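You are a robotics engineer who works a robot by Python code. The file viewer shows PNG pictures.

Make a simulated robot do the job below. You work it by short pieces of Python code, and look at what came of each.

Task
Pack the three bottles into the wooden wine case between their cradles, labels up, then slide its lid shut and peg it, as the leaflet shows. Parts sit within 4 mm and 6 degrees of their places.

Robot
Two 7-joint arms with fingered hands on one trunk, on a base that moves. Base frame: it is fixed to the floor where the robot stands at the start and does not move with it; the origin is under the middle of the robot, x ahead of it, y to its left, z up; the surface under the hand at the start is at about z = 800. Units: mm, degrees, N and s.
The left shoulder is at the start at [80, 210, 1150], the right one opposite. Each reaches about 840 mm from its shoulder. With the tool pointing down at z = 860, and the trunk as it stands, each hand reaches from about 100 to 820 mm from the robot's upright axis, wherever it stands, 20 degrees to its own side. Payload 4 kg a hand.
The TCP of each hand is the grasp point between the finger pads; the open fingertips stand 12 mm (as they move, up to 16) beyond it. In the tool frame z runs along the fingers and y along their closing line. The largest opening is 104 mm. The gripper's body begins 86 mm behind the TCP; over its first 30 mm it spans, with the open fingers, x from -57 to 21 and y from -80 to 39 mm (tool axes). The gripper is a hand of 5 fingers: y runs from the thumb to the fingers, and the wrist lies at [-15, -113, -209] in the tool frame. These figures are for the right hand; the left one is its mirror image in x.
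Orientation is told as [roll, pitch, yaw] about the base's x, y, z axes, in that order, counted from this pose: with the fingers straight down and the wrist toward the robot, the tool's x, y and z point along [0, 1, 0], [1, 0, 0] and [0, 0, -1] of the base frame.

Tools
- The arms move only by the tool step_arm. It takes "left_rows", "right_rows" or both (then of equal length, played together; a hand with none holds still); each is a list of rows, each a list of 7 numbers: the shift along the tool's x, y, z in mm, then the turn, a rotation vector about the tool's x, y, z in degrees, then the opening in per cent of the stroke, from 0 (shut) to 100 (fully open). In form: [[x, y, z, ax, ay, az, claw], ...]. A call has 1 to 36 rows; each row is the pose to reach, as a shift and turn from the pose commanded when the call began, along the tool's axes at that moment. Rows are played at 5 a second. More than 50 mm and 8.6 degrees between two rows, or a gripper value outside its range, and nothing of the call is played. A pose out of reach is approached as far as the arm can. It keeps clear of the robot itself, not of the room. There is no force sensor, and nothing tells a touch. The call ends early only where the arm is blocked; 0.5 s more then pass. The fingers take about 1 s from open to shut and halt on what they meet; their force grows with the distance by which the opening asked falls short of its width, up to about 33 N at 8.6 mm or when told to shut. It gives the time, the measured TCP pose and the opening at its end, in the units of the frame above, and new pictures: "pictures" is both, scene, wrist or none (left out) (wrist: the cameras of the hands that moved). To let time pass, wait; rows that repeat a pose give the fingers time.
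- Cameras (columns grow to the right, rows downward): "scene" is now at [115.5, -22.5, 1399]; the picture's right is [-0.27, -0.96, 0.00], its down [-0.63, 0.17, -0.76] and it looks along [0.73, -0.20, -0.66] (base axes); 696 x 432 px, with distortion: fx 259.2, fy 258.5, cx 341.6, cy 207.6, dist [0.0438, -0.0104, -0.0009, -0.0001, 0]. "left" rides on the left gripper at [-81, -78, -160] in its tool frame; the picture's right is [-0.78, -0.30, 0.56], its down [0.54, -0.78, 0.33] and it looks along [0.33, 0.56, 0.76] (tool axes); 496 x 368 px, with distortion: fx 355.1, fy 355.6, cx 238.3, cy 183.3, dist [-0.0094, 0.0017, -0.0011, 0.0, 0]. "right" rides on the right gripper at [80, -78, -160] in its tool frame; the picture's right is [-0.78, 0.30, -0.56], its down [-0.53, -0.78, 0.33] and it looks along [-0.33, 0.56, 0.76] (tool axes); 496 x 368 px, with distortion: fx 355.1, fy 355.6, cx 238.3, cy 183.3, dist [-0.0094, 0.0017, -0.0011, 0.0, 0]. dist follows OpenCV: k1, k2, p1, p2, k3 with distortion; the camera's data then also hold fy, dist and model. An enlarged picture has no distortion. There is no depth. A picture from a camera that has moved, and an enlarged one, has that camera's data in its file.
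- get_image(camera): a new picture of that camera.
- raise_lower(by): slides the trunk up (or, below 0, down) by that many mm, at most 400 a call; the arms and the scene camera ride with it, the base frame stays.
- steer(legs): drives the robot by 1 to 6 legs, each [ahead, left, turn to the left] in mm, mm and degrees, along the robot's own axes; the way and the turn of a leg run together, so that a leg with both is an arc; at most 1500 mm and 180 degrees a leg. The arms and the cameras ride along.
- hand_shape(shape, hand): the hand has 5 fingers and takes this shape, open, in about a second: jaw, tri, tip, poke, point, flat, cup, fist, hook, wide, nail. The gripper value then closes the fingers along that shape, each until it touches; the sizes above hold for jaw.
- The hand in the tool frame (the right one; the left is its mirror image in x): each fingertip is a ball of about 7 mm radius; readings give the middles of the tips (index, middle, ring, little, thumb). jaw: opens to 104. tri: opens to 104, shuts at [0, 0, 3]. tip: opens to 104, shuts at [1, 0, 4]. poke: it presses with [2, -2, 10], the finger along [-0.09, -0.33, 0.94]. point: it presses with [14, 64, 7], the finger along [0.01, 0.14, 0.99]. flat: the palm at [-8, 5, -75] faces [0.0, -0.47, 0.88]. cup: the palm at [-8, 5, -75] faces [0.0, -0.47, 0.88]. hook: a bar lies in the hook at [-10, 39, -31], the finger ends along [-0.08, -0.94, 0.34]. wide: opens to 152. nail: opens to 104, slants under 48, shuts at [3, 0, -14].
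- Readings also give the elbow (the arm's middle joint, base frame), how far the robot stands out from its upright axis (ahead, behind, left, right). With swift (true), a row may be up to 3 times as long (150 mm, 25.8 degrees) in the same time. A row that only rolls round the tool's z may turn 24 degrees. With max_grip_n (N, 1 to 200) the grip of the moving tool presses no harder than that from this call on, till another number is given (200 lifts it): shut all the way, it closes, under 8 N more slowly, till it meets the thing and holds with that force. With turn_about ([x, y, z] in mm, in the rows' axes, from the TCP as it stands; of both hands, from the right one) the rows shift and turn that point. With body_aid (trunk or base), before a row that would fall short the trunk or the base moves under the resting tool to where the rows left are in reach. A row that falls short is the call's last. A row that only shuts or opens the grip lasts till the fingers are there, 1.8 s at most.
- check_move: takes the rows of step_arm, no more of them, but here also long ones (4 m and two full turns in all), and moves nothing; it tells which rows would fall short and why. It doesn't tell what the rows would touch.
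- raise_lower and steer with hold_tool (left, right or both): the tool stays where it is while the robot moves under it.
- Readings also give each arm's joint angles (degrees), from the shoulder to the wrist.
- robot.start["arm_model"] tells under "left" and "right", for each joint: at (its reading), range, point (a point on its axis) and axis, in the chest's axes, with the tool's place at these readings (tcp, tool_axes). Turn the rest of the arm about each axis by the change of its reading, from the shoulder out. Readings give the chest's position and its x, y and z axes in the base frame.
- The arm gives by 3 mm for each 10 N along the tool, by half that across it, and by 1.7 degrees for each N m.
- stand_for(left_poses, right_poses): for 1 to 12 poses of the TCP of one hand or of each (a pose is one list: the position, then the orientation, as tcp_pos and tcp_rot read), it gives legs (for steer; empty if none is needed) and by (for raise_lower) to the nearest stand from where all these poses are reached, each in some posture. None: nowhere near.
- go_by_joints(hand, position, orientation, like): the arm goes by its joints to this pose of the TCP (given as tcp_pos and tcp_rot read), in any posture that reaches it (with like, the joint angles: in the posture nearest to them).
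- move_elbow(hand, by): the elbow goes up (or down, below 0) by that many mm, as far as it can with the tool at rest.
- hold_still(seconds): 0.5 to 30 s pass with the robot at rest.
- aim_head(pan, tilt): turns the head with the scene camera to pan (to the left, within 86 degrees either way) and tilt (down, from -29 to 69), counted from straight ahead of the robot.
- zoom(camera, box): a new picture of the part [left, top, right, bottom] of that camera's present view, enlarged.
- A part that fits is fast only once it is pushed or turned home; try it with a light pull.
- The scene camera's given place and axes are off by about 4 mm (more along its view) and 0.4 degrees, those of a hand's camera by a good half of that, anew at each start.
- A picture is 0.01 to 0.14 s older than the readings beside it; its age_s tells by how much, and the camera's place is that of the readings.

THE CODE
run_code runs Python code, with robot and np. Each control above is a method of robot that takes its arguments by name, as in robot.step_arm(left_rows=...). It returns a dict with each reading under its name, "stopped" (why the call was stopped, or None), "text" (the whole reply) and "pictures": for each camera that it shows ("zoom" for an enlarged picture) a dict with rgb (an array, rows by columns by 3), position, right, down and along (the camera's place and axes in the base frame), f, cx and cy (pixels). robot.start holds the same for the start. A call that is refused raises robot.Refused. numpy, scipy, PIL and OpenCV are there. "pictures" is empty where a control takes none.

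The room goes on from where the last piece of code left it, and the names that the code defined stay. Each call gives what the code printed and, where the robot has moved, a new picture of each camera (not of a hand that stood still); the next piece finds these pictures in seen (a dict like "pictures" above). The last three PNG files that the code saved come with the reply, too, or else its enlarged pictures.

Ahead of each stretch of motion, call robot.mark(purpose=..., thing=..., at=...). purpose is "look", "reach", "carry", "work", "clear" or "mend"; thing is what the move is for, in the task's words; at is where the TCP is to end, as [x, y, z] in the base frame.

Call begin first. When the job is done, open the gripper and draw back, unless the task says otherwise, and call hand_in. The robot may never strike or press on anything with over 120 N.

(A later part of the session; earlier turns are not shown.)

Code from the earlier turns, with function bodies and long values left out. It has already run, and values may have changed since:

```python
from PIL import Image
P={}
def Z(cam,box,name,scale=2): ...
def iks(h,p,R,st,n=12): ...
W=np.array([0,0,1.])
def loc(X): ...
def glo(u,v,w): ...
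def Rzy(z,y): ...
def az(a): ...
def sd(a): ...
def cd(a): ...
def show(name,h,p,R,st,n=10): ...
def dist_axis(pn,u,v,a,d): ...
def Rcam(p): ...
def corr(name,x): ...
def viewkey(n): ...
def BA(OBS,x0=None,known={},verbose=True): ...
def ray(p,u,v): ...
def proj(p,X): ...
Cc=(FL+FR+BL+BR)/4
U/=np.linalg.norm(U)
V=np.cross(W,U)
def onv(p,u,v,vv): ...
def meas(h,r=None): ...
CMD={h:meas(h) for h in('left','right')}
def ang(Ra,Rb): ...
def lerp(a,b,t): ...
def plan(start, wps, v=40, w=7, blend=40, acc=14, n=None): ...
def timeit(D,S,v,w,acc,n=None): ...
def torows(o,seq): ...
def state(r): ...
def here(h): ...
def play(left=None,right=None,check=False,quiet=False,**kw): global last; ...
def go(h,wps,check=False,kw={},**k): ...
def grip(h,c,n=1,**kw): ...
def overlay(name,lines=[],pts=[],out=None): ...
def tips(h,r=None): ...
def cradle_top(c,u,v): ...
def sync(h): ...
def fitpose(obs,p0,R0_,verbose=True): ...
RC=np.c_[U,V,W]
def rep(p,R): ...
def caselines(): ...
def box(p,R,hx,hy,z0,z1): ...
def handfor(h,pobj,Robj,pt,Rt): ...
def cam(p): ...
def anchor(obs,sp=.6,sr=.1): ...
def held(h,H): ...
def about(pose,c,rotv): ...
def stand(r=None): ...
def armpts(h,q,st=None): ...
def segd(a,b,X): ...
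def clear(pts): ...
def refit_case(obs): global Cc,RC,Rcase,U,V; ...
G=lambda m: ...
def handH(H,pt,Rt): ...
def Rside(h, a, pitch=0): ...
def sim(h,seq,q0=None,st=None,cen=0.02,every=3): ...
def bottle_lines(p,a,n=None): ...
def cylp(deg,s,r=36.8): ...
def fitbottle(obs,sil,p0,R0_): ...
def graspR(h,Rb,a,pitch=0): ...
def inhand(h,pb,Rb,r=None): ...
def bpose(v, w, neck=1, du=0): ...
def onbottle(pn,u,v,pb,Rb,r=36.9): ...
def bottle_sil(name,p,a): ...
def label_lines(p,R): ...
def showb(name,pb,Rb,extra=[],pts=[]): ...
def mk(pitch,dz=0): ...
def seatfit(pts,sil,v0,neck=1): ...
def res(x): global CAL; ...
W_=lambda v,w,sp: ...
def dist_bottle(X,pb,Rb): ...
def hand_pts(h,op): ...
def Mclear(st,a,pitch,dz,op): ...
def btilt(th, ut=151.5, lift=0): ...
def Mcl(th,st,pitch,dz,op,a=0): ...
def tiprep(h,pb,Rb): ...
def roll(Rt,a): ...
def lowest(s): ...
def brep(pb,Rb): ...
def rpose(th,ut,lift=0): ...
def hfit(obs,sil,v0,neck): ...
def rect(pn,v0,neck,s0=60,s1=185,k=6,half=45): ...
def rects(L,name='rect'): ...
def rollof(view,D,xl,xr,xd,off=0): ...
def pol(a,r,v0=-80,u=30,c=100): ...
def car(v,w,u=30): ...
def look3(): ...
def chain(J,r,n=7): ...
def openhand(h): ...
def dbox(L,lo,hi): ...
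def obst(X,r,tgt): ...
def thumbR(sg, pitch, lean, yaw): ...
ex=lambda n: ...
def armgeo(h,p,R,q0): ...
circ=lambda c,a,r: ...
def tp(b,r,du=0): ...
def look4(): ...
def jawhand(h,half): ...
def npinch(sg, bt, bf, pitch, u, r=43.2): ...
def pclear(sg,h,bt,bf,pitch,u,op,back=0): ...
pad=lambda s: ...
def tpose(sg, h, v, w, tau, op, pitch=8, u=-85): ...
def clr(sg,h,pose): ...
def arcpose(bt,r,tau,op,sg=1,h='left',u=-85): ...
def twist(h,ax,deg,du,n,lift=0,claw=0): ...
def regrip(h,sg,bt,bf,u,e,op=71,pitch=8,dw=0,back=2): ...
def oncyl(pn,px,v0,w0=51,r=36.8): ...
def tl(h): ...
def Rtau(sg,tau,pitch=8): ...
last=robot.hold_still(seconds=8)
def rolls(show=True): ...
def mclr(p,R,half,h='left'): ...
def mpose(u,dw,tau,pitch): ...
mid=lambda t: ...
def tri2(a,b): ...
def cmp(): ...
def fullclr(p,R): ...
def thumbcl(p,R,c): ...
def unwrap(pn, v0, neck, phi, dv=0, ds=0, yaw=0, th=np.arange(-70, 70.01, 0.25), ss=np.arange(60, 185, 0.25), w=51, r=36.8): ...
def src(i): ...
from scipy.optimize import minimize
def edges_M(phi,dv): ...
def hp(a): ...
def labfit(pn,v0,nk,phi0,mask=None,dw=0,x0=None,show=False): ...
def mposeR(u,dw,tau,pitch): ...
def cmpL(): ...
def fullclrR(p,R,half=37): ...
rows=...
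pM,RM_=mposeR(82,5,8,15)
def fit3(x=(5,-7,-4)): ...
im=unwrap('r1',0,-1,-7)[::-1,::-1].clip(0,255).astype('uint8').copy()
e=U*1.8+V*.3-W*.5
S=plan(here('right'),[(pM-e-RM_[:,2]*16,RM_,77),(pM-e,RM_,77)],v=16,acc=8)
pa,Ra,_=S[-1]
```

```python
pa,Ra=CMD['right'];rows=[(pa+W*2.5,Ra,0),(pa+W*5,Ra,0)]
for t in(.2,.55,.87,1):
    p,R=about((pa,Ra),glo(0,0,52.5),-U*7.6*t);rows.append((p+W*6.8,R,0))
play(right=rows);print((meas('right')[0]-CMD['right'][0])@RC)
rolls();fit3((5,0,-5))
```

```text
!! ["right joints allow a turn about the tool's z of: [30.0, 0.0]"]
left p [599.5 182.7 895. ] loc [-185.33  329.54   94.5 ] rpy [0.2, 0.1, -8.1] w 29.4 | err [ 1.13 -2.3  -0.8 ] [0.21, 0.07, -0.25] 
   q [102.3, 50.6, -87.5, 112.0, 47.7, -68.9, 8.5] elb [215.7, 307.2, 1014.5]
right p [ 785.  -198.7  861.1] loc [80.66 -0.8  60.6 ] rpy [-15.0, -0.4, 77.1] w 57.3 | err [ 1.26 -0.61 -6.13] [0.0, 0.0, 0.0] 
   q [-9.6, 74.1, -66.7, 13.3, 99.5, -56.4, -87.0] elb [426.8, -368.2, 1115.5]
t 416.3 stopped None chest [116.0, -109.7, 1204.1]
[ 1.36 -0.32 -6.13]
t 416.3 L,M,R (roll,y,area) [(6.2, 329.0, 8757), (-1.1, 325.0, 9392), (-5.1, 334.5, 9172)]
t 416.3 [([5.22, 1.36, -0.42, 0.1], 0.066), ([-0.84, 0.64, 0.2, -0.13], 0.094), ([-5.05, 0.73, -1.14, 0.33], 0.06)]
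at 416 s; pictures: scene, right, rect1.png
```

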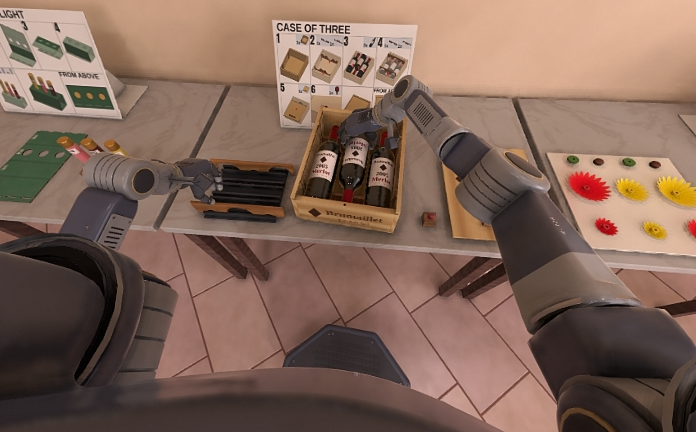

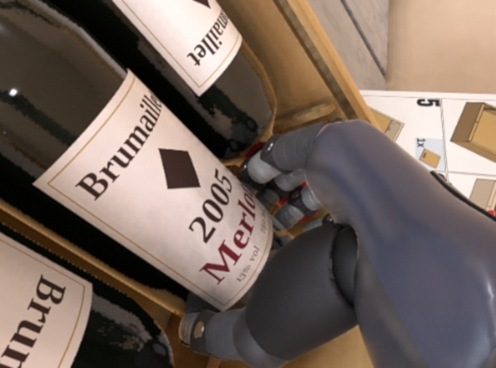

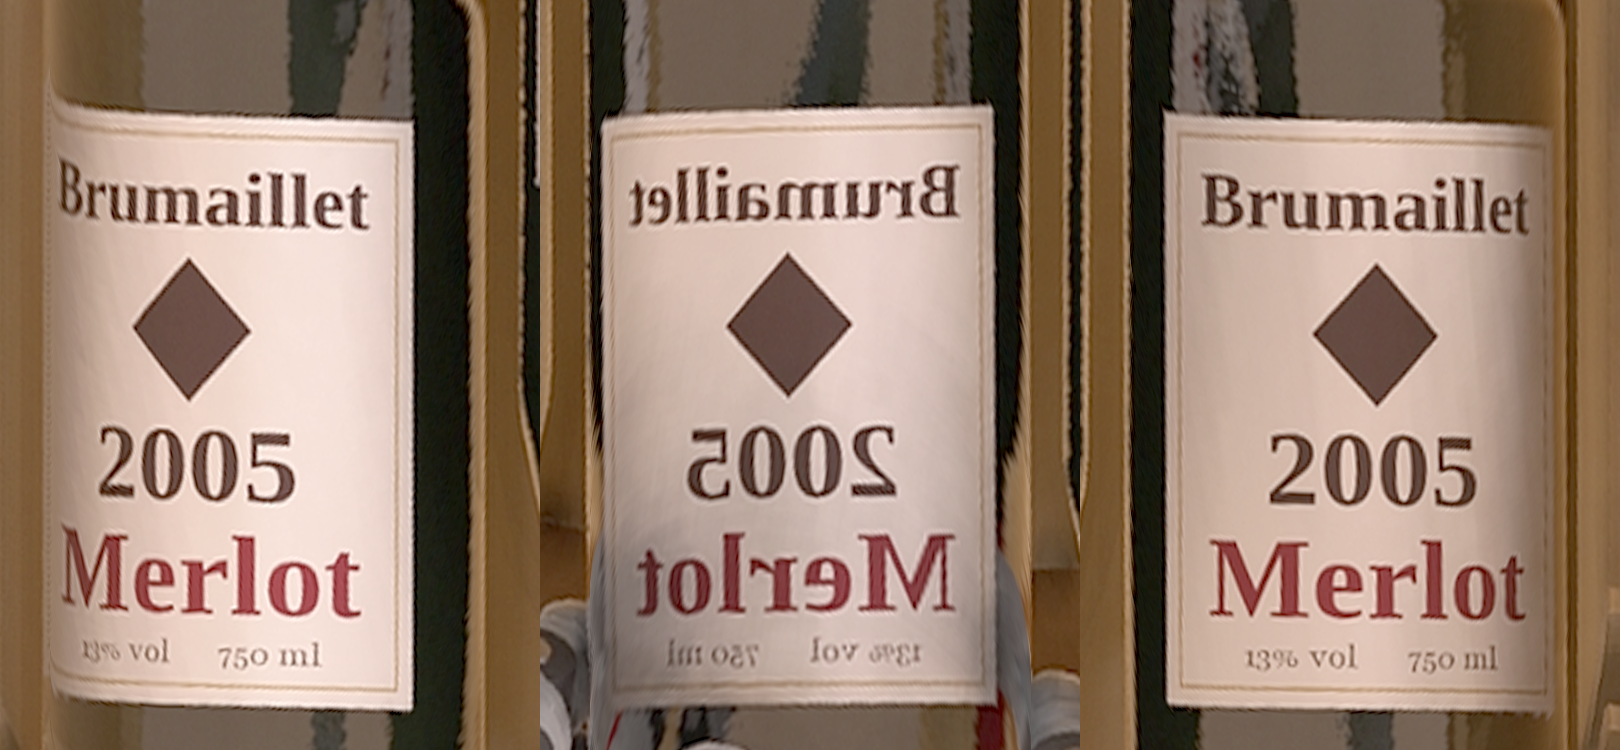

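```python
pa,Ra=about(CMD['right'],glo(0,0,59),-U*.5)
play(right=[(pa-W*2.8,Ra,0),(pa-W*5.2,Ra,0),(pa-W*6.4,Ra,0)]);print((meas('right')[0]-CMD['right'][0])@RC)
rolls();fit3((5,0,-5))
pa,Ra=CMD['right']
robot.mark(purpose='clear',thing='middle bottle',at=list(map(float,pa-Ra[:,2]*32+W*22)))
play(right=[(pa,Ra,77)],quiet=True);rolls();fit3((5,0,-5))
```

```text
!! ["right joints allow a turn about the tool's z of: [30.0, 0.0]"]
left p [599.1 182.8 895. ] loc [-185.74  329.55   94.5 ] rpy [0.2, 0.0, -8.1] w 29.4 | err [ 0.73 -2.2  -0.8 ] [0.2, -0.03, -0.25] 
   q [102.2, 50.6, -87.5, 111.9, 47.7, -68.8, 8.5] elb [215.7, 307.2, 1014.5]
right p [ 784.4 -196.8  858.9] loc [79.65  0.91 58.4 ] rpy [-15.2, 0.1, 77.0] w 55.8 | err [ 0.64  1.22 -1.93] [-0.04, -0.19, -0.1] 
   q [-10.6, 74.2, -66.5, 11.9, 99.3, -56.2, -87.5] elb [427.3, -361.7, 1115.7]
t 417.8 stopped None chest [112.9, -109.2, 1203.0]
[ 0.35  1.33 -1.93]
t 417.8 L,M,R (roll,y,area) [(6.3, 329.4, 8744), (0.5, 322.5, 9268), (-5.0, 334.9, 9162)]
t 417.8 [([5.29, 1.39, -0.49, 0.09], 0.065), ([0.28, 0.94, 0.81, 0.07], 0.044), ([-5.11, 0.83, -1.19, 0.35], 0.06)]
!! ["right joints allow a turn about the tool's z of: [30.0, 0.0]"]
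t 419.7 L,M,R (roll,y,area) [(6.5, 328.9, 8732), (0.5, 322.1, 9267), (-4.9, 334.3, 9168)]
t 419.7 [([5.39, 1.43, -0.42, 0.09], 0.066), ([0.36, 0.94, 0.87, 0.08], 0.044), ([-5.2, 0.93, -1.1, 0.35], 0.06)]
at 420 s; pictures: scene, right, rect1.png
```

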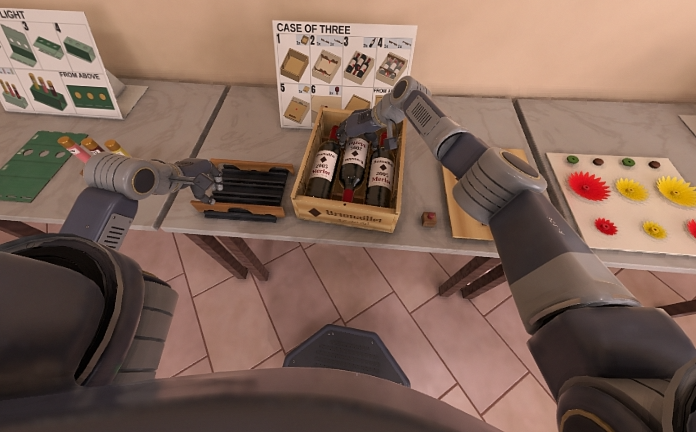

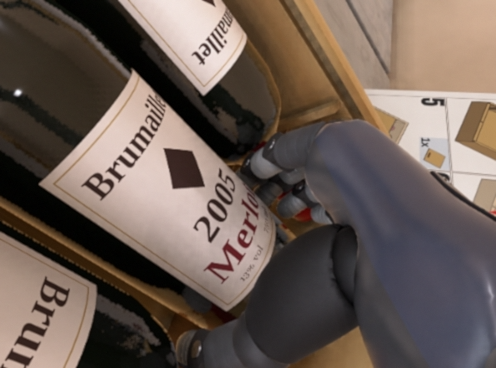

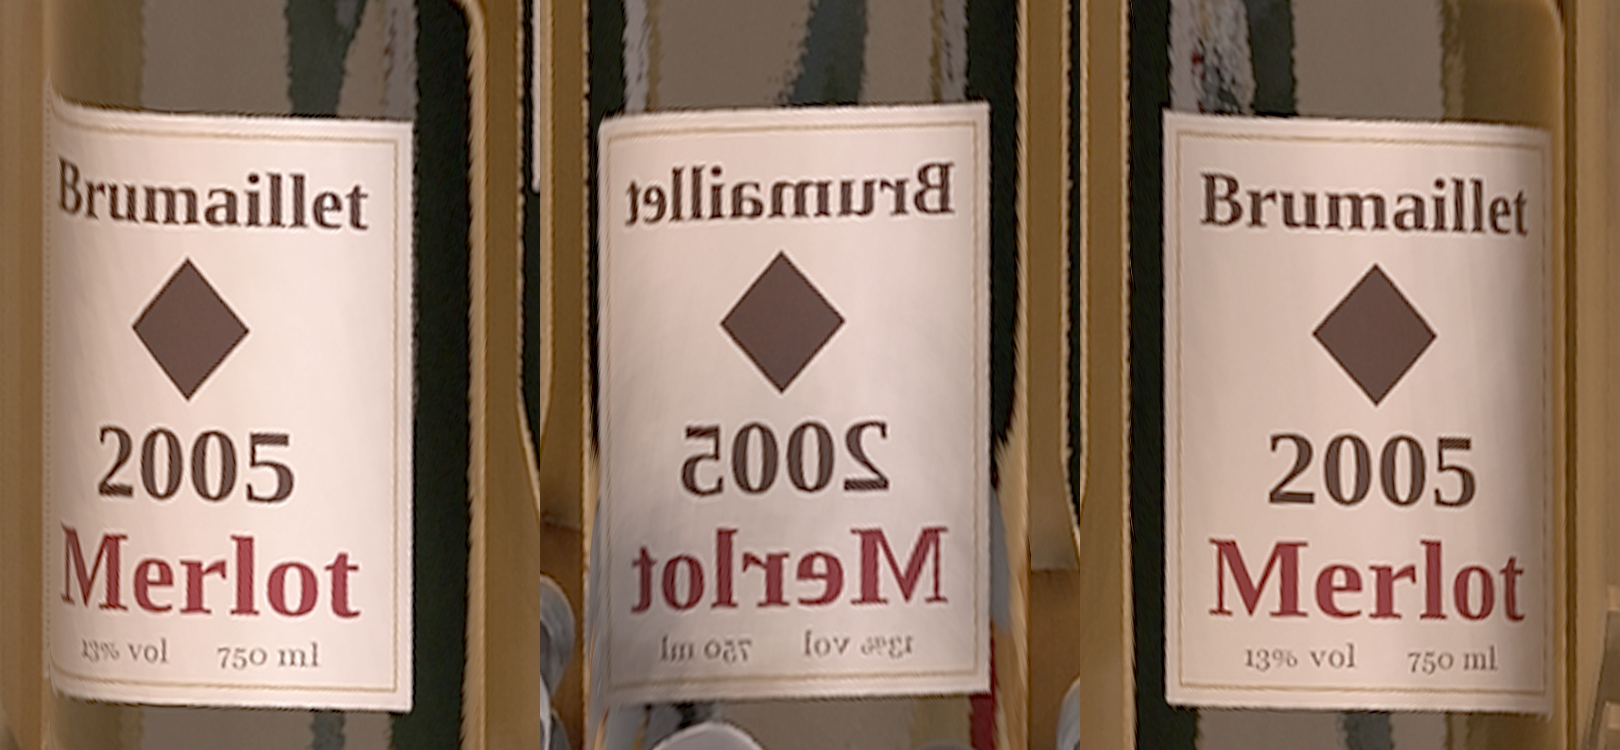

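```python
def info(tau,v_,w_,op,u=-80.5):
    p=glo(u,v_,w_);R=Rtau(-1,tau);h=op*.52+7
    th=loc(p+R@[0,-h,2.7]);ix=loc(p+R@[0,h,3.8]);c=clr(-1,'right',(p,R,op))
    X,r,idx=jawhand('right',h);X=X@R.T+p
    dM=(dist_bottle(X,*bpose(0,51,-1))-r).min();dL=dist_bottle(X,*bpose(80,51,1))-r;L=(X-Cc)@RC;dw=(dbox(L,(-170,122.8,0),(170,133,110.2))-r).min()
    return np.array([dM,dw,dL[idx==0].min(),dL[(idx>0)&(idx<5)].min(),np.degrees(np.arctan2(51-th[2],80-th[1])),np.degrees(np.arctan2(ix[2]-51,ix[1]-80))])
for u in(-80.5,-84):
  print('u',u,'closed',info(33,71.3,61.5,58,u).round(1),info(33,70,64,58,u).round(1))
  for tau in(33,31,29,27,25):
    best=None
    f=lambda x:-min(info(tau,*x,u)[:4]+[.5,0,0,0])+0.02*max(0,14-info(tau,*x,u)[4])**2
    s=minimize(f,[72,63,69],method='Nelder-Mead',options=dict(maxfev=200,xatol=.1,fatol=.02,initial_simplex=np.array([72,63,69])+np.vstack([np.zeros(3),np.eye(3)*2])))
    print(tau,s.x.round(1),info(tau,*s.x,u).round(1))
```

```text
u -80.5 closed [ 0.2 10.7 -3.7 -7.1 17.3 48.4] [ 0.5 12.  -3.1 -6.1 13.4 52.3]
33 [72.6 70.8 75.8] [ 1.2  1.8  1.7  9.7  9.7 51.3]
31 [73.  66.7 73.5] [ 1.1  1.7  1.7  5.1 12.5 46.8]
29 [72.9 64.8 71.7] [ 1.3  1.8  1.8  2.3 12.7 43.7]
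27 [72.  66.1 71.8] [ 1.5  2.   3.   2.   9.1 43.8]
25 [71.2 66.  72.8] [ 0.8  1.3  4.9  1.3  7.5 42.4]
u -84 closed [ 0.6 10.7 -3.7 -7.1 17.3 48.4] [ 1.2 12.  -3.1 -6.1 13.4 52.3]
33 [72.1 70.1 75.7] [ 1.8  2.3  2.3  8.7 10.5 51.3]
31 [71.8 68.8 73.9] [ 2.1  2.6  2.6  6.1  9.8 49.3]
29 [71.9 66.3 72.1] [ 2.2  2.7  2.7  2.8 10.7 45.8]
27 [71.  67.1 73. ] [ 2.1  2.6  4.4  2.6  7.9 45.4]
25 [70.3 66.6 74.2] [ 1.2  1.7  6.4  1.7  6.9 43.5]
at 420 s; pictures: none, as the robot has not moved
```

```python
for tau in(24,25.3,27,29):
  for op in (69,71,73):
    best=[]
    for v_ in np.arange(71,77,.5):
      for w_ in np.arange(56,64,.5):
        d=(w_-51)*cd(tau)+(80-v_)*sd(tau)-3.5
        if d>9.5 or d<3: continue
        i=info(tau,v_,w_,op,-84.5)
        if i[0]>0.3 and i[1]>0 and i[2]>0 and i[3]>-2.6: best.append((round(d,1),v_,w_,i.round(1).tolist()))
    best.sort();print(tau,op,best[:1])
```

```text
24 69 [(np.float64(8.9), np.float64(73.0), np.float64(61.5), [3.8, 0.2, 2.2, -2.3, 11.8, 36.0])]
24 71 [(np.float64(8.9), np.float64(72.0), np.float64(61.0), [2.1, 0.5, 4.3, -2.4, 12.4, 36.0])]
24 73 [(np.float64(8.2), np.float64(71.5), np.float64(60.0), [0.6, 0.3, 6.0, -2.5, 13.6, 35.0])]
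25.3 69 [(np.float64(7.4), np.float64(73.5), np.float64(60.0), [3.2, 0.4, 1.8, -2.6, 14.9, 35.2])]
25.3 71 [(np.float64(7.2), np.float64(73.0), np.float64(59.5), [2.0, 0.3, 3.4, -2.3, 15.6, 34.8])]
25.3 73 [(np.float64(6.5), np.float64(72.5), np.float64(58.5), [0.6, 0.1, 5.2, -2.5, 16.7, 33.9])]
27 69 [(np.float64(5.7), np.float64(74.5), np.float64(58.5), [2.7, 0.5, 1.0, -2.4, 18.7, 34.5])]
27 71 [(np.float64(5.0), np.float64(74.0), np.float64(57.5), [1.3, 0.3, 2.8, -2.6, 19.8, 33.5])]
27 73 [(np.float64(5.2), np.float64(73.5), np.float64(57.5), [0.4, 0.1, 4.3, -2.1, 19.8, 33.7])]
29 69 [(np.float64(3.9), np.float64(75.5), np.float64(57.0), [1.9, 0.5, 0.3, -2.3, 22.8, 34.0])]
29 71 [(np.float64(3.3), np.float64(75.0), np.float64(56.0), [0.6, 0.1, 2.2, -2.6, 23.9, 33.1])]
29 73 [(np.float64(6.0), np.float64(74.0), np.float64(58.5), [0.4, 0.2, 3.2, -0.7, 20.7, 36.5])]
at 420 s; pictures: none, as the robot has not moved
```

```python
pa,Ra=CMD['right'];RL=Rtau(-1,26);pL=glo(-85.3,72.0,58.7)
S=plan(here('right'),[(pa-Ra[:,2]*20+W*3,Ra,77,16),(pa-Ra[:,2]*40+W*26,Ra,77,28),(glo(-10,22,140),lerp((0*U,Ra,0),(0*U,RL,0),.6)[1],74),(pL-RL[:,2]*64+W*8,RL,71,30),(pL-RL[:,2]*34+W*3,RL,71,18),(pL-RL[:,2]*14+W*1,RL,71,12),(pL,RL,71,9)],v=40,w=7,blend=22,acc=11)
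for s_ in S: print(loc(s_[0]).round(),mclr(s_[0]+V*1.5,s_[1],s_[2]*.52+7,h='right'))
```

```text
[77. -0. 68.] {'R': 7.4, 'L': 1.4, 'M': [4.4, 5.6, 6.9, 10.7, 19.8], 'crad': [18.1, 22.0, 10.7, 15.6], 'walls': 32.8}
[74. -0. 86.] {'R': 13.0, 'L': 7.1, 'M': [12.3, 12.8, 14.9, 20.5, 32.9], 'crad': [32.6, 34.6, 27.8, 33.1], 'walls': 36.4}
[ 70.  -0. 112.] {'R': 29.4, 'L': 24.2, 'M': [30.3, 30.3, 33.2, 40.2, 55.3], 'crad': [56.8, 57.7, 54.0, 59.5], 'walls': 48.4}
[ 45.   7. 130.] {'R': 39.8, 'L': 37.9, 'M': [37.9, 51.3, 53.9, 60.7, 75.4], 'crad': [82.0, 90.0, 83.5, 84.7], 'walls': 63.2}
[ 12.  16. 136.] {'R': 46.6, 'L': 47.1, 'M': [34.4, 65.7, 67.7, 73.6, 86.4], 'crad': [105.9, 121.2, 111.7, 108.4], 'walls': 59.5}
[-21.  25. 137.] {'R': 51.5, 'L': 51.9, 'M': [28.8, 75.0, 76.6, 81.5, 92.2], 'crad': [131.6, 150.4, 138.7, 132.2], 'walls': 55.8}
[-49.  32. 132.] {'R': 52.7, 'L': 49.1, 'M': [20.3, 77.7, 78.2, 82.3, 91.1], 'crad': [153.6, 172.4, 159.3, 150.3], 'walls': 49.3}
[-77.  40. 127.] {'R': 55.1, 'L': 46.2, 'M': [21.4, 85.0, 81.8, 83.3, 89.8], 'crad': [177.2, 195.4, 181.1, 170.4], 'walls': 42.8}
[-92.  49. 113.] {'R': 55.5, 'L': 34.4, 'M': [20.2, 87.9, 82.1, 80.7, 83.5], 'crad': [188.2, 204.3, 189.2, 177.0], 'walls': 29.1}
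[-91.  55.  97.] {'R': 53.7, 'L': 20.1, 'M': [8.5, 83.1, 77.5, 75.3, 75.9], 'crad': [184.1, 197.5, 181.9, 168.8], 'walls': 17.6}
[-89.  61.  84.] {'R': 53.1, 'L': 10.1, 'M': [4.2, 79.6, 75.5, 72.8, 70.6], 'crad': [181.2, 192.4, 176.4, 162.6], 'walls': 12.0}
[-87.  65.  74.] {'R': 52.7, 'L': 3.5, 'M': [2.8, 77.9, 75.2, 72.0, 63.8], 'crad': [179.5, 188.8, 172.6, 158.2], 'walls': 7.0}
[-86.  69.  65.] {'R': 47.2, 'L': -0.4, 'M': [2.1, 76.9, 75.2, 67.6, 58.2], 'crad': [178.3, 186.2, 169.7, 154.9], 'walls': 3.1}
[-85.  72.  59.] {'R': 42.2, 'L': -2.3, 'M': [1.9, 75.0, 71.6, 63.9, 54.5], 'crad': [177.3, 184.4, 167.8, 152.7], 'walls': 0.2}
at 420 s; pictures: none, as the robot has not moved
```

```python
play(right=S[:3],quiet=True) if False else None
robot.mark(purpose='mend',thing='left bottle (label straight up)',at=list(map(float,pL)))
play(right=S+[(pL,RL,71)]+[(pL,RL,0)]*4,quiet=True);state(last);tl('right');print(np.array(last['right_fingertips']).round(1));print((meas('right')[0]-CMD['right'][0])@RC)
Z('scene',[290,130,410,230],'s0');Z('right',[76,130,316,368],'r0');rects([('s0',80,1)],'rect1')
```

```text
!! ["right joints allow a turn about the tool's z of: [20.0, -110.0]"]
left p [598.3 182.6 895.2] loc [-186.48  329.17   94.7 ] rpy [0.2, 0.0, -8.1] w 29.4 | err [-0.07 -2.4  -0.6 ] [0.2, -0.03, -0.25] 
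   q [101.9, 50.7, -87.4, 111.7, 47.7, -68.8, 8.6] elb [215.3, 308.0, 1012.0]
right p [638.3 -92.  860.9] loc [-86.17  70.44  60.4 ] rpy [-8.3, -26.4, 77.3] w 53.8 | err [-1.19 -1.33  1.7 ] [0.33, -0.35, 0.07] 
   q [14.1, 50.4, -73.1, 64.2, 102.2, -41.6, -73.0] elb [338.1, -452.6, 1007.3]
t 424.4 stopped None chest [111.4, -112.0, 1202.9]
[-91.2 110.9  74.6] r 38.9 ang from inner 142.6
[-74.6 109.1  76.4] r 38.6 ang from inner 138.9
[-58.6 104.4  82.1] r 39.5 ang from inner 128.2
[-46.1  95.1  93. ] r 44.7 ang from inner 109.8
[-85.7  41.9  42.5] r 39.0 ang from inner -12.6
[[  5.6  42.6   4.5]
 [-11.2  41.7   4.5]
 [-28.   40.   -0.3]
 [-42.4  36.5 -12.3]
 [  0.1 -33.5   3.4]]
[-0.87 -1.56  1.7 ]
s0 80 view -13.1 D 599
at 424 s; pictures: scene, right, s0.png, r0.png, rect1.png
```

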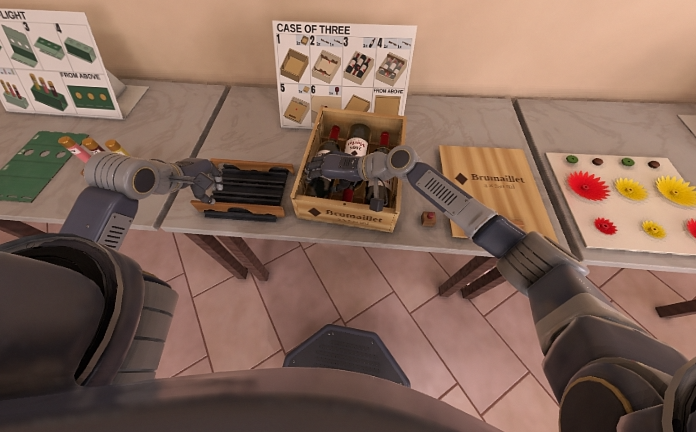

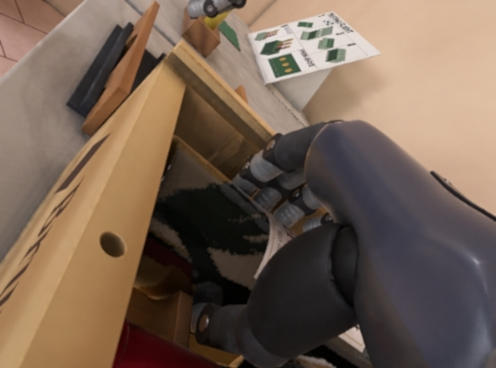

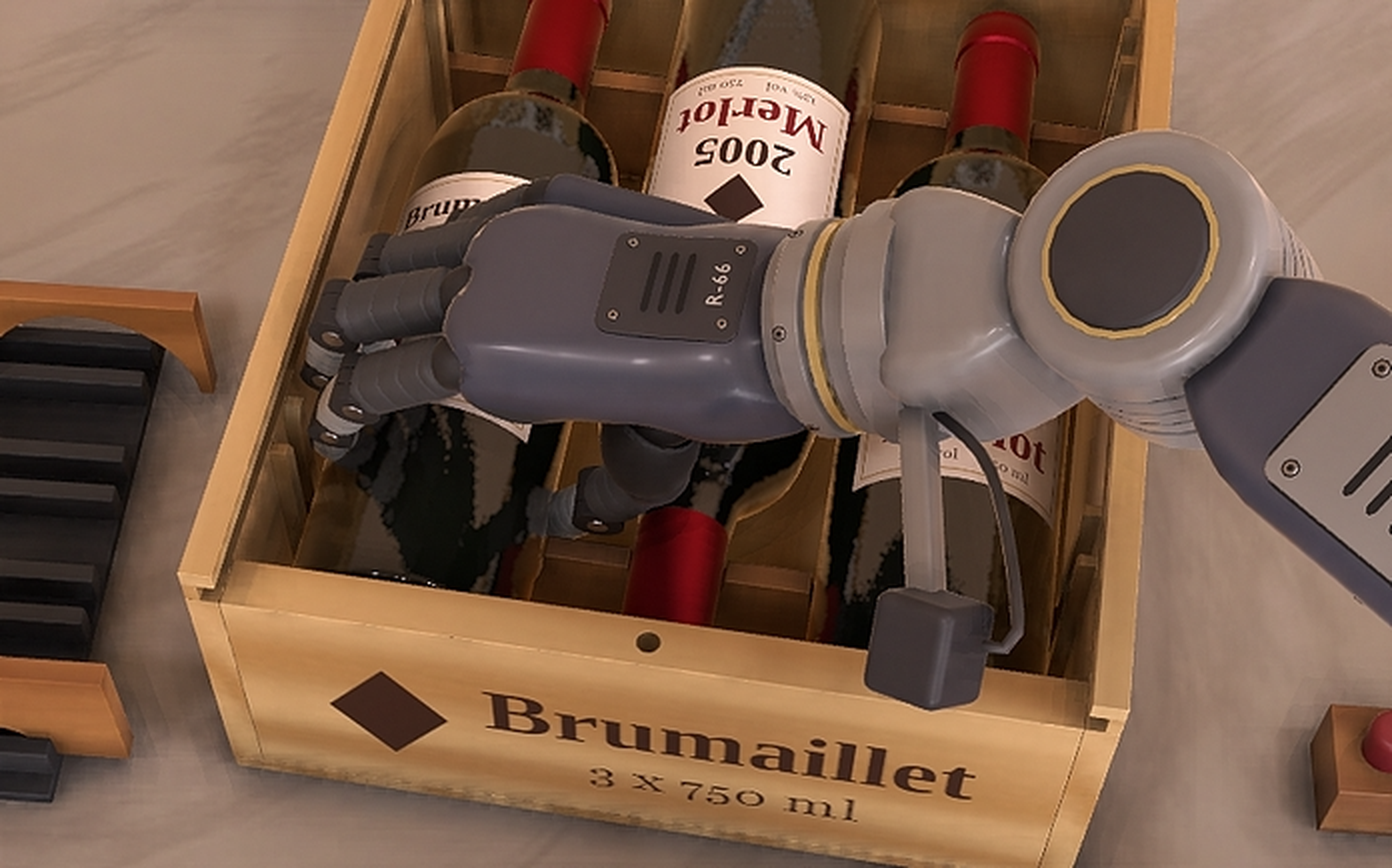

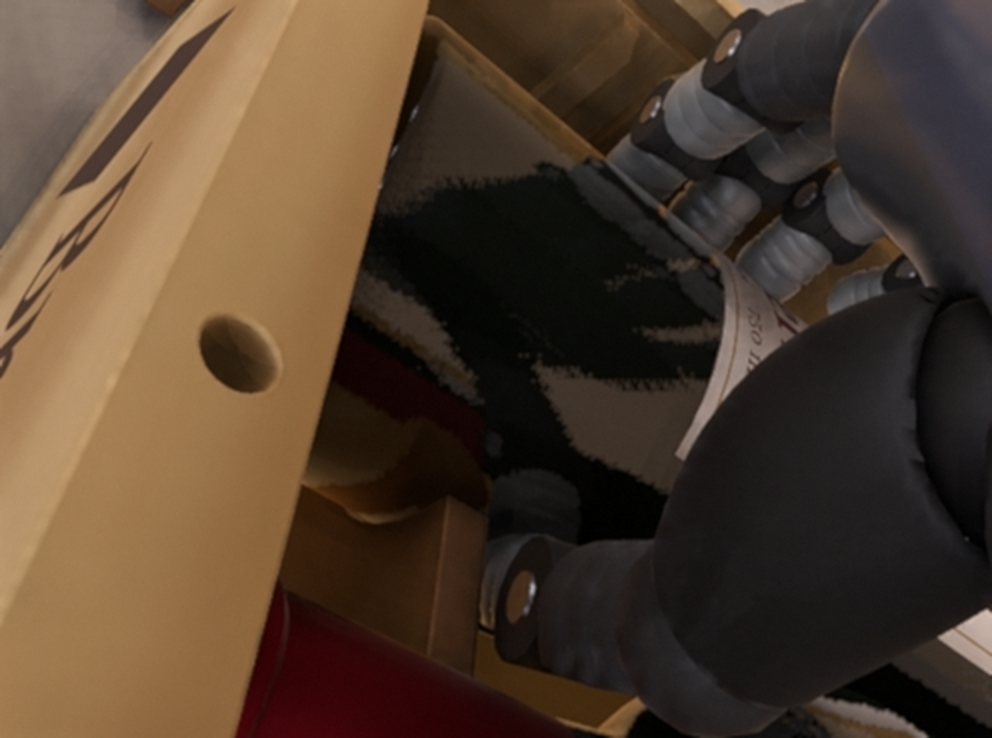

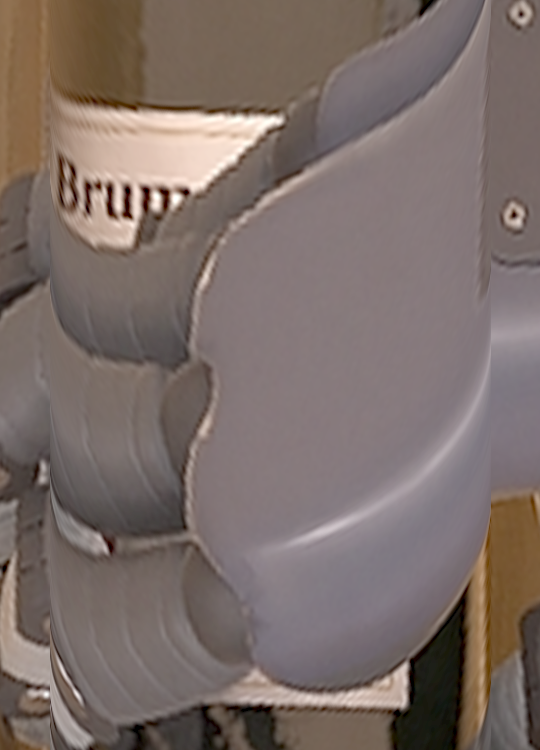

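```python
play(right=[(pL-V*a+W*b+U*c,RL,0) for a,b,c in((1.7,1,0),(3,3,-.3),(3.6,5.5,-.6),(3.8,8,-1),(3.8,10.2,-1.2))],quiet=True);state(last);tl('right');print(np.array(last['right_fingertips']).round(1));print((meas('right')[0]-CMD['right'][0])@RC)
cmpL()
```

```text
!! ["right joints allow a turn about the tool's z of: [20.0, -110.0]"]
left p [601.6 183.7 894.5] loc [-183.51  330.98   94.  ] rpy [0.2, 0.1, -8.1] w 29.4 | err [ 3.23 -1.3  -1.3 ] [0.21, 0.07, -0.25] 
   q [102.1, 50.7, -87.4, 111.9, 47.7, -68.9, 8.6] elb [215.3, 308.0, 1012.0]
right p [637.  -92.8 862.7] loc [-87.25  69.37  62.2 ] rpy [-8.0, -25.7, 77.3] w 52.6 | err [-0.47  1.31 -6.7 ] [-0.29, 0.07, 0.2] 
   q [14.9, 50.6, -73.5, 65.5, 101.1, -42.0, -71.6] elb [332.1, -454.9, 1008.7]
t 425.6 stopped None chest [114.3, -108.6, 1202.4]
[-92.3 110.   76. ] r 39.0 ang from inner 140.3
[-75.7 108.2  77.7] r 38.8 ang from inner 136.6
[-59.7 103.7  83.3] r 40.1 ang from inner 126.2
[-47.1  94.6  94.3] r 45.7 ang from inner 108.6
[-86.8  40.7  44.6] r 39.9 ang from inner -9.2
[[  5.6  42.6   4.5]
 [-11.2  41.7   4.5]
 [-28.   40.   -0.3]
 [-42.4  36.5 -12.3]
 [  0.1 -33.5   3.4]]
[-0.75  1.17 -6.7 ]
s0 80 view -13.1 D 599
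s1 80 view -12.9 D 598
at 426 s; pictures: scene, r1.png, cmp.png, rect1.png
```

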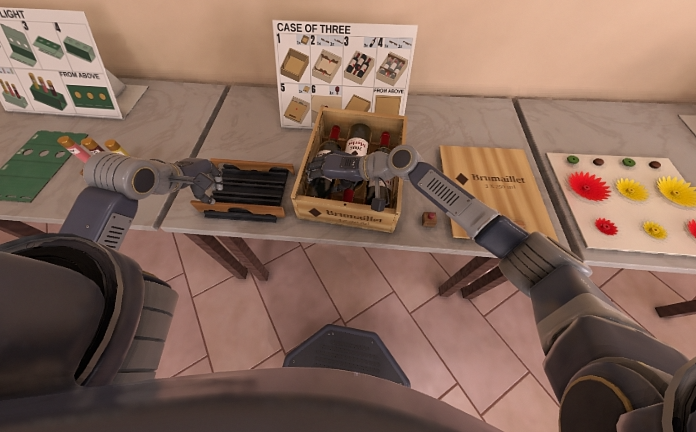

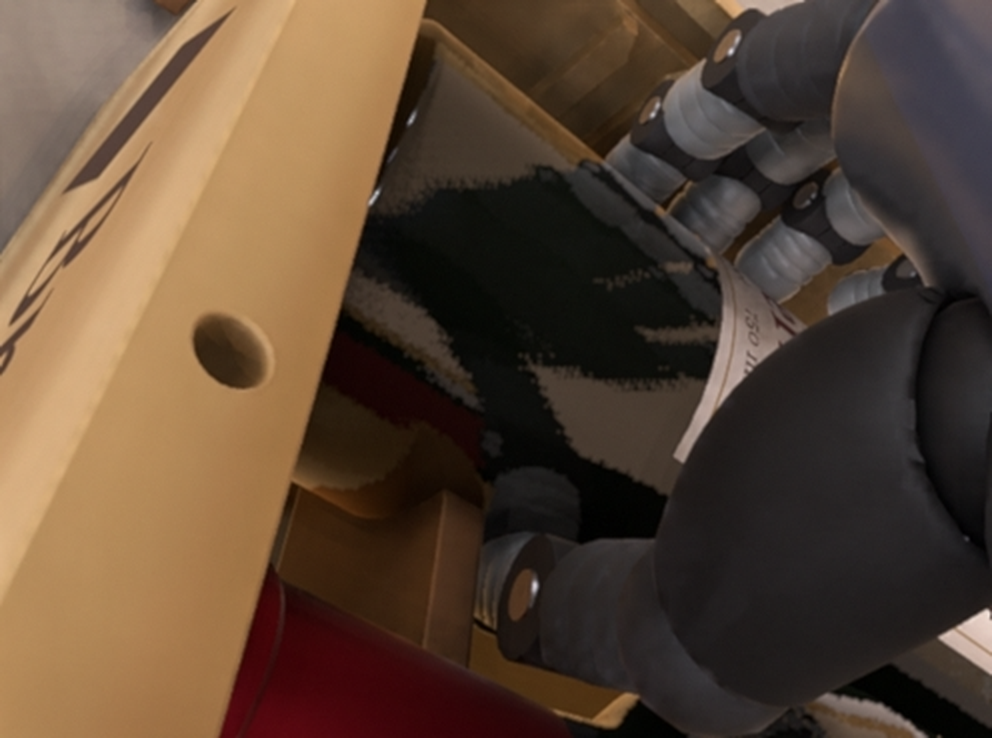

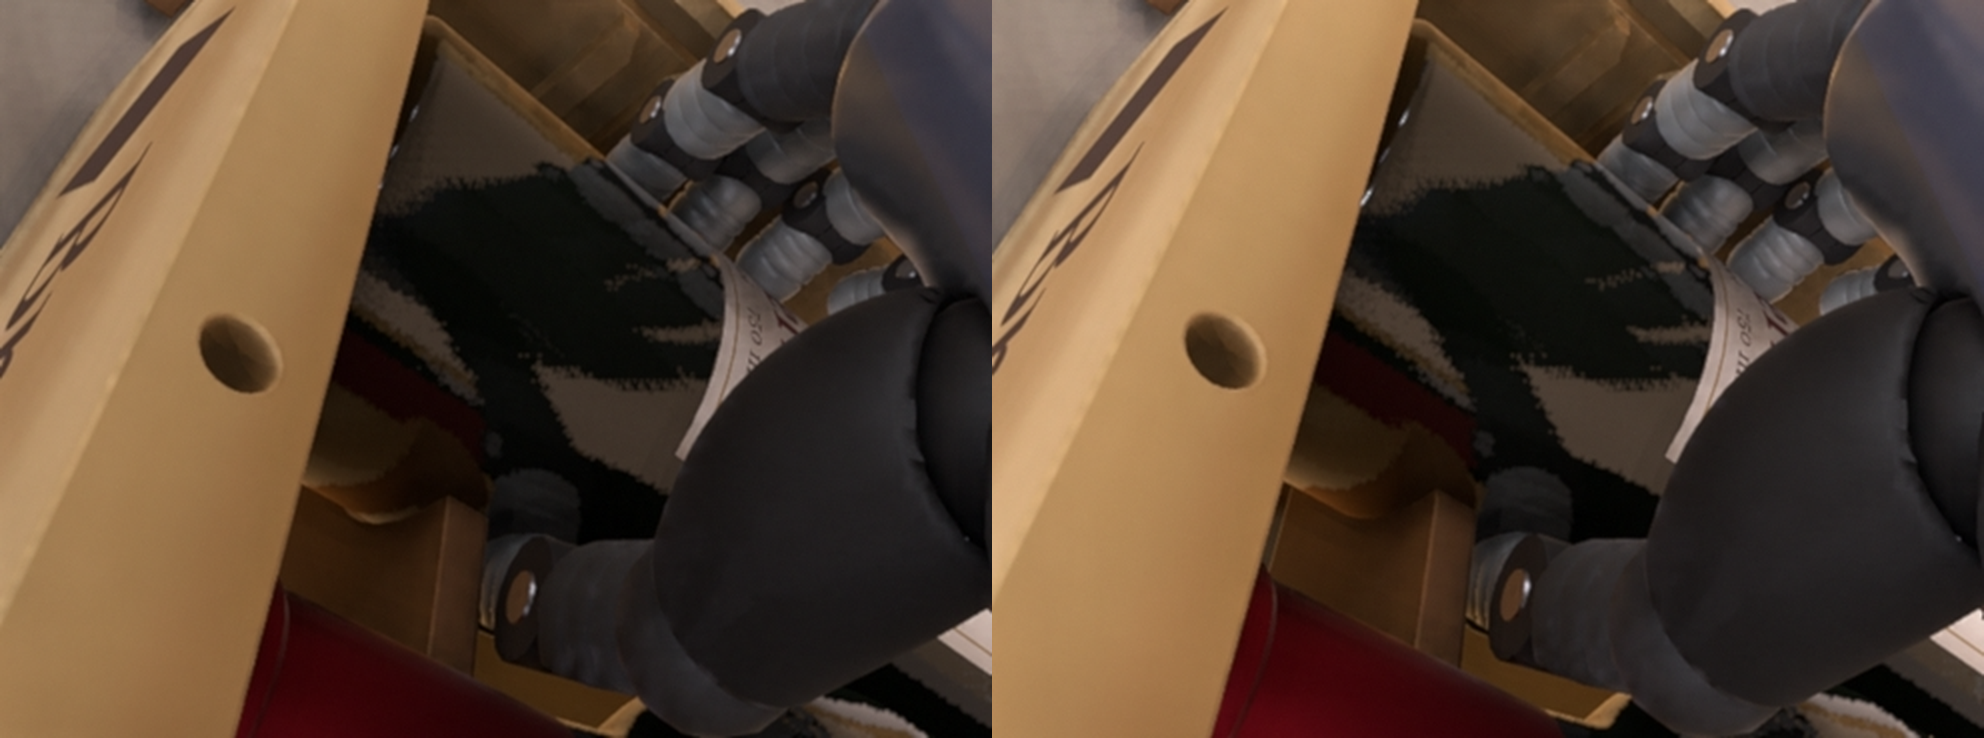

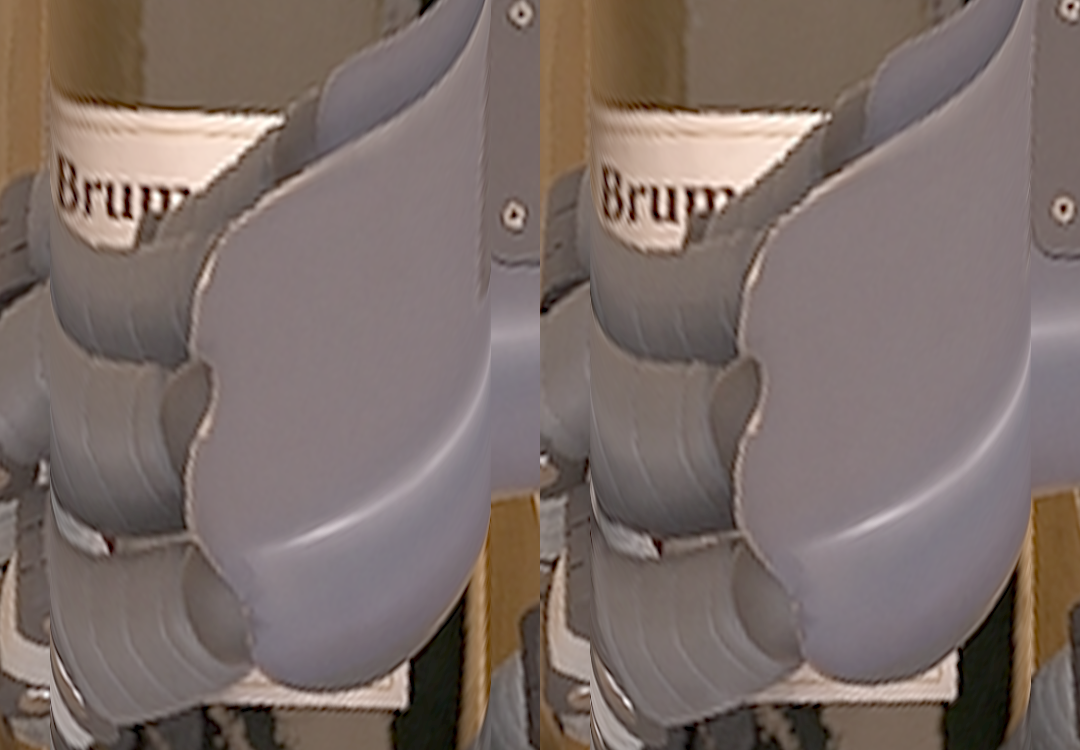

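```python
P['s0']=P['s1'];Image.open('r1.png').save('r0.png')
pa,Ra=CMD['right'];rows=[(pa+W*1.5+V*.3,Ra,0)]
for t in(.15,.42,.72,.93,1):
    p,R=about((pa,Ra),glo(0,78.1,59.7),U*6.5*t);rows.append((p+W*2+V*.3*(1-t)+U*.7*t,R,0))
play(right=rows,quiet=True);state(last);tl('right');print(np.array(last['right_fingertips']).round(1));print((meas('right')[0]-CMD['right'][0])@RC)
cmpL()
pm,Rm=meas('right')
for d in(0,2,3,4):print(d,fullclrR(pm-W*d,Rm,35))
```

```text
!! ["right joints allow a turn about the tool's z of: [20.0, -110.0]"]
left p [600.1 182.3 893.9] loc [-184.66  329.28   93.4 ] rpy [0.2, 0.1, -8.1] w 29.4 | err [ 1.73 -2.7  -1.9 ] [0.21, 0.07, -0.25] 
   q [102.1, 50.7, -87.4, 111.8, 47.8, -68.9, 8.5] elb [215.3, 308.0, 1012.0]
right p [638.  -94.2 866.6] loc [-85.97  68.23  66.1 ] rpy [-8.0, -32.2, 76.7] w 50.2 | err [ 0.06  1.02 -3.62] [-0.29, 0.07, -0.4] 
   q [15.7, 45.8, -68.5, 64.1, 106.4, -43.5, -80.8] elb [318.8, -446.6, 989.0]
t 427.0 stopped None chest [112.8, -110.1, 1203.3]
[-91.9 103.5  82.2] r 39.0 ang from inner 127.1
[-75.1 102.3  84.8] r 40.5 ang from inner 123.4
[-58.   95.6  87. ] r 39.3 ang from inner 113.5
[-45.5  89.2 100.9] r 50.7 ang from inner 100.5
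[-85.8  41.7  45.4] r 38.7 ang from inner -8.3
[[  6.8  38.4   4.3]
 [-10.2  38.9   3.8]
 [-27.9  34.5   0.9]
 [-42.4  36.5 -12.3]
 [  0.1 -33.5   3.4]]
[-0.17  1.01 -3.62]
s0 80 view -12.9 D 598
s1 80 view -13.0 D 598
0 {'M': [3.7, 36.7, 94.1], 'R': 32, 'front': 33, 'side': 14}
2 {'M': [2.5, 34.9, 92.6], 'R': 31, 'front': 31, 'side': 14}
3 {'M': [1.9, 34.0, 91.9], 'R': 30, 'front': 30, 'side': 14}
4 {'M': [1.3, 33.1, 91.2], 'R': 29, 'front': 29, 'side': 14}
at 427 s; pictures: scene, right, r1.png, cmp.png, rect1.png
```

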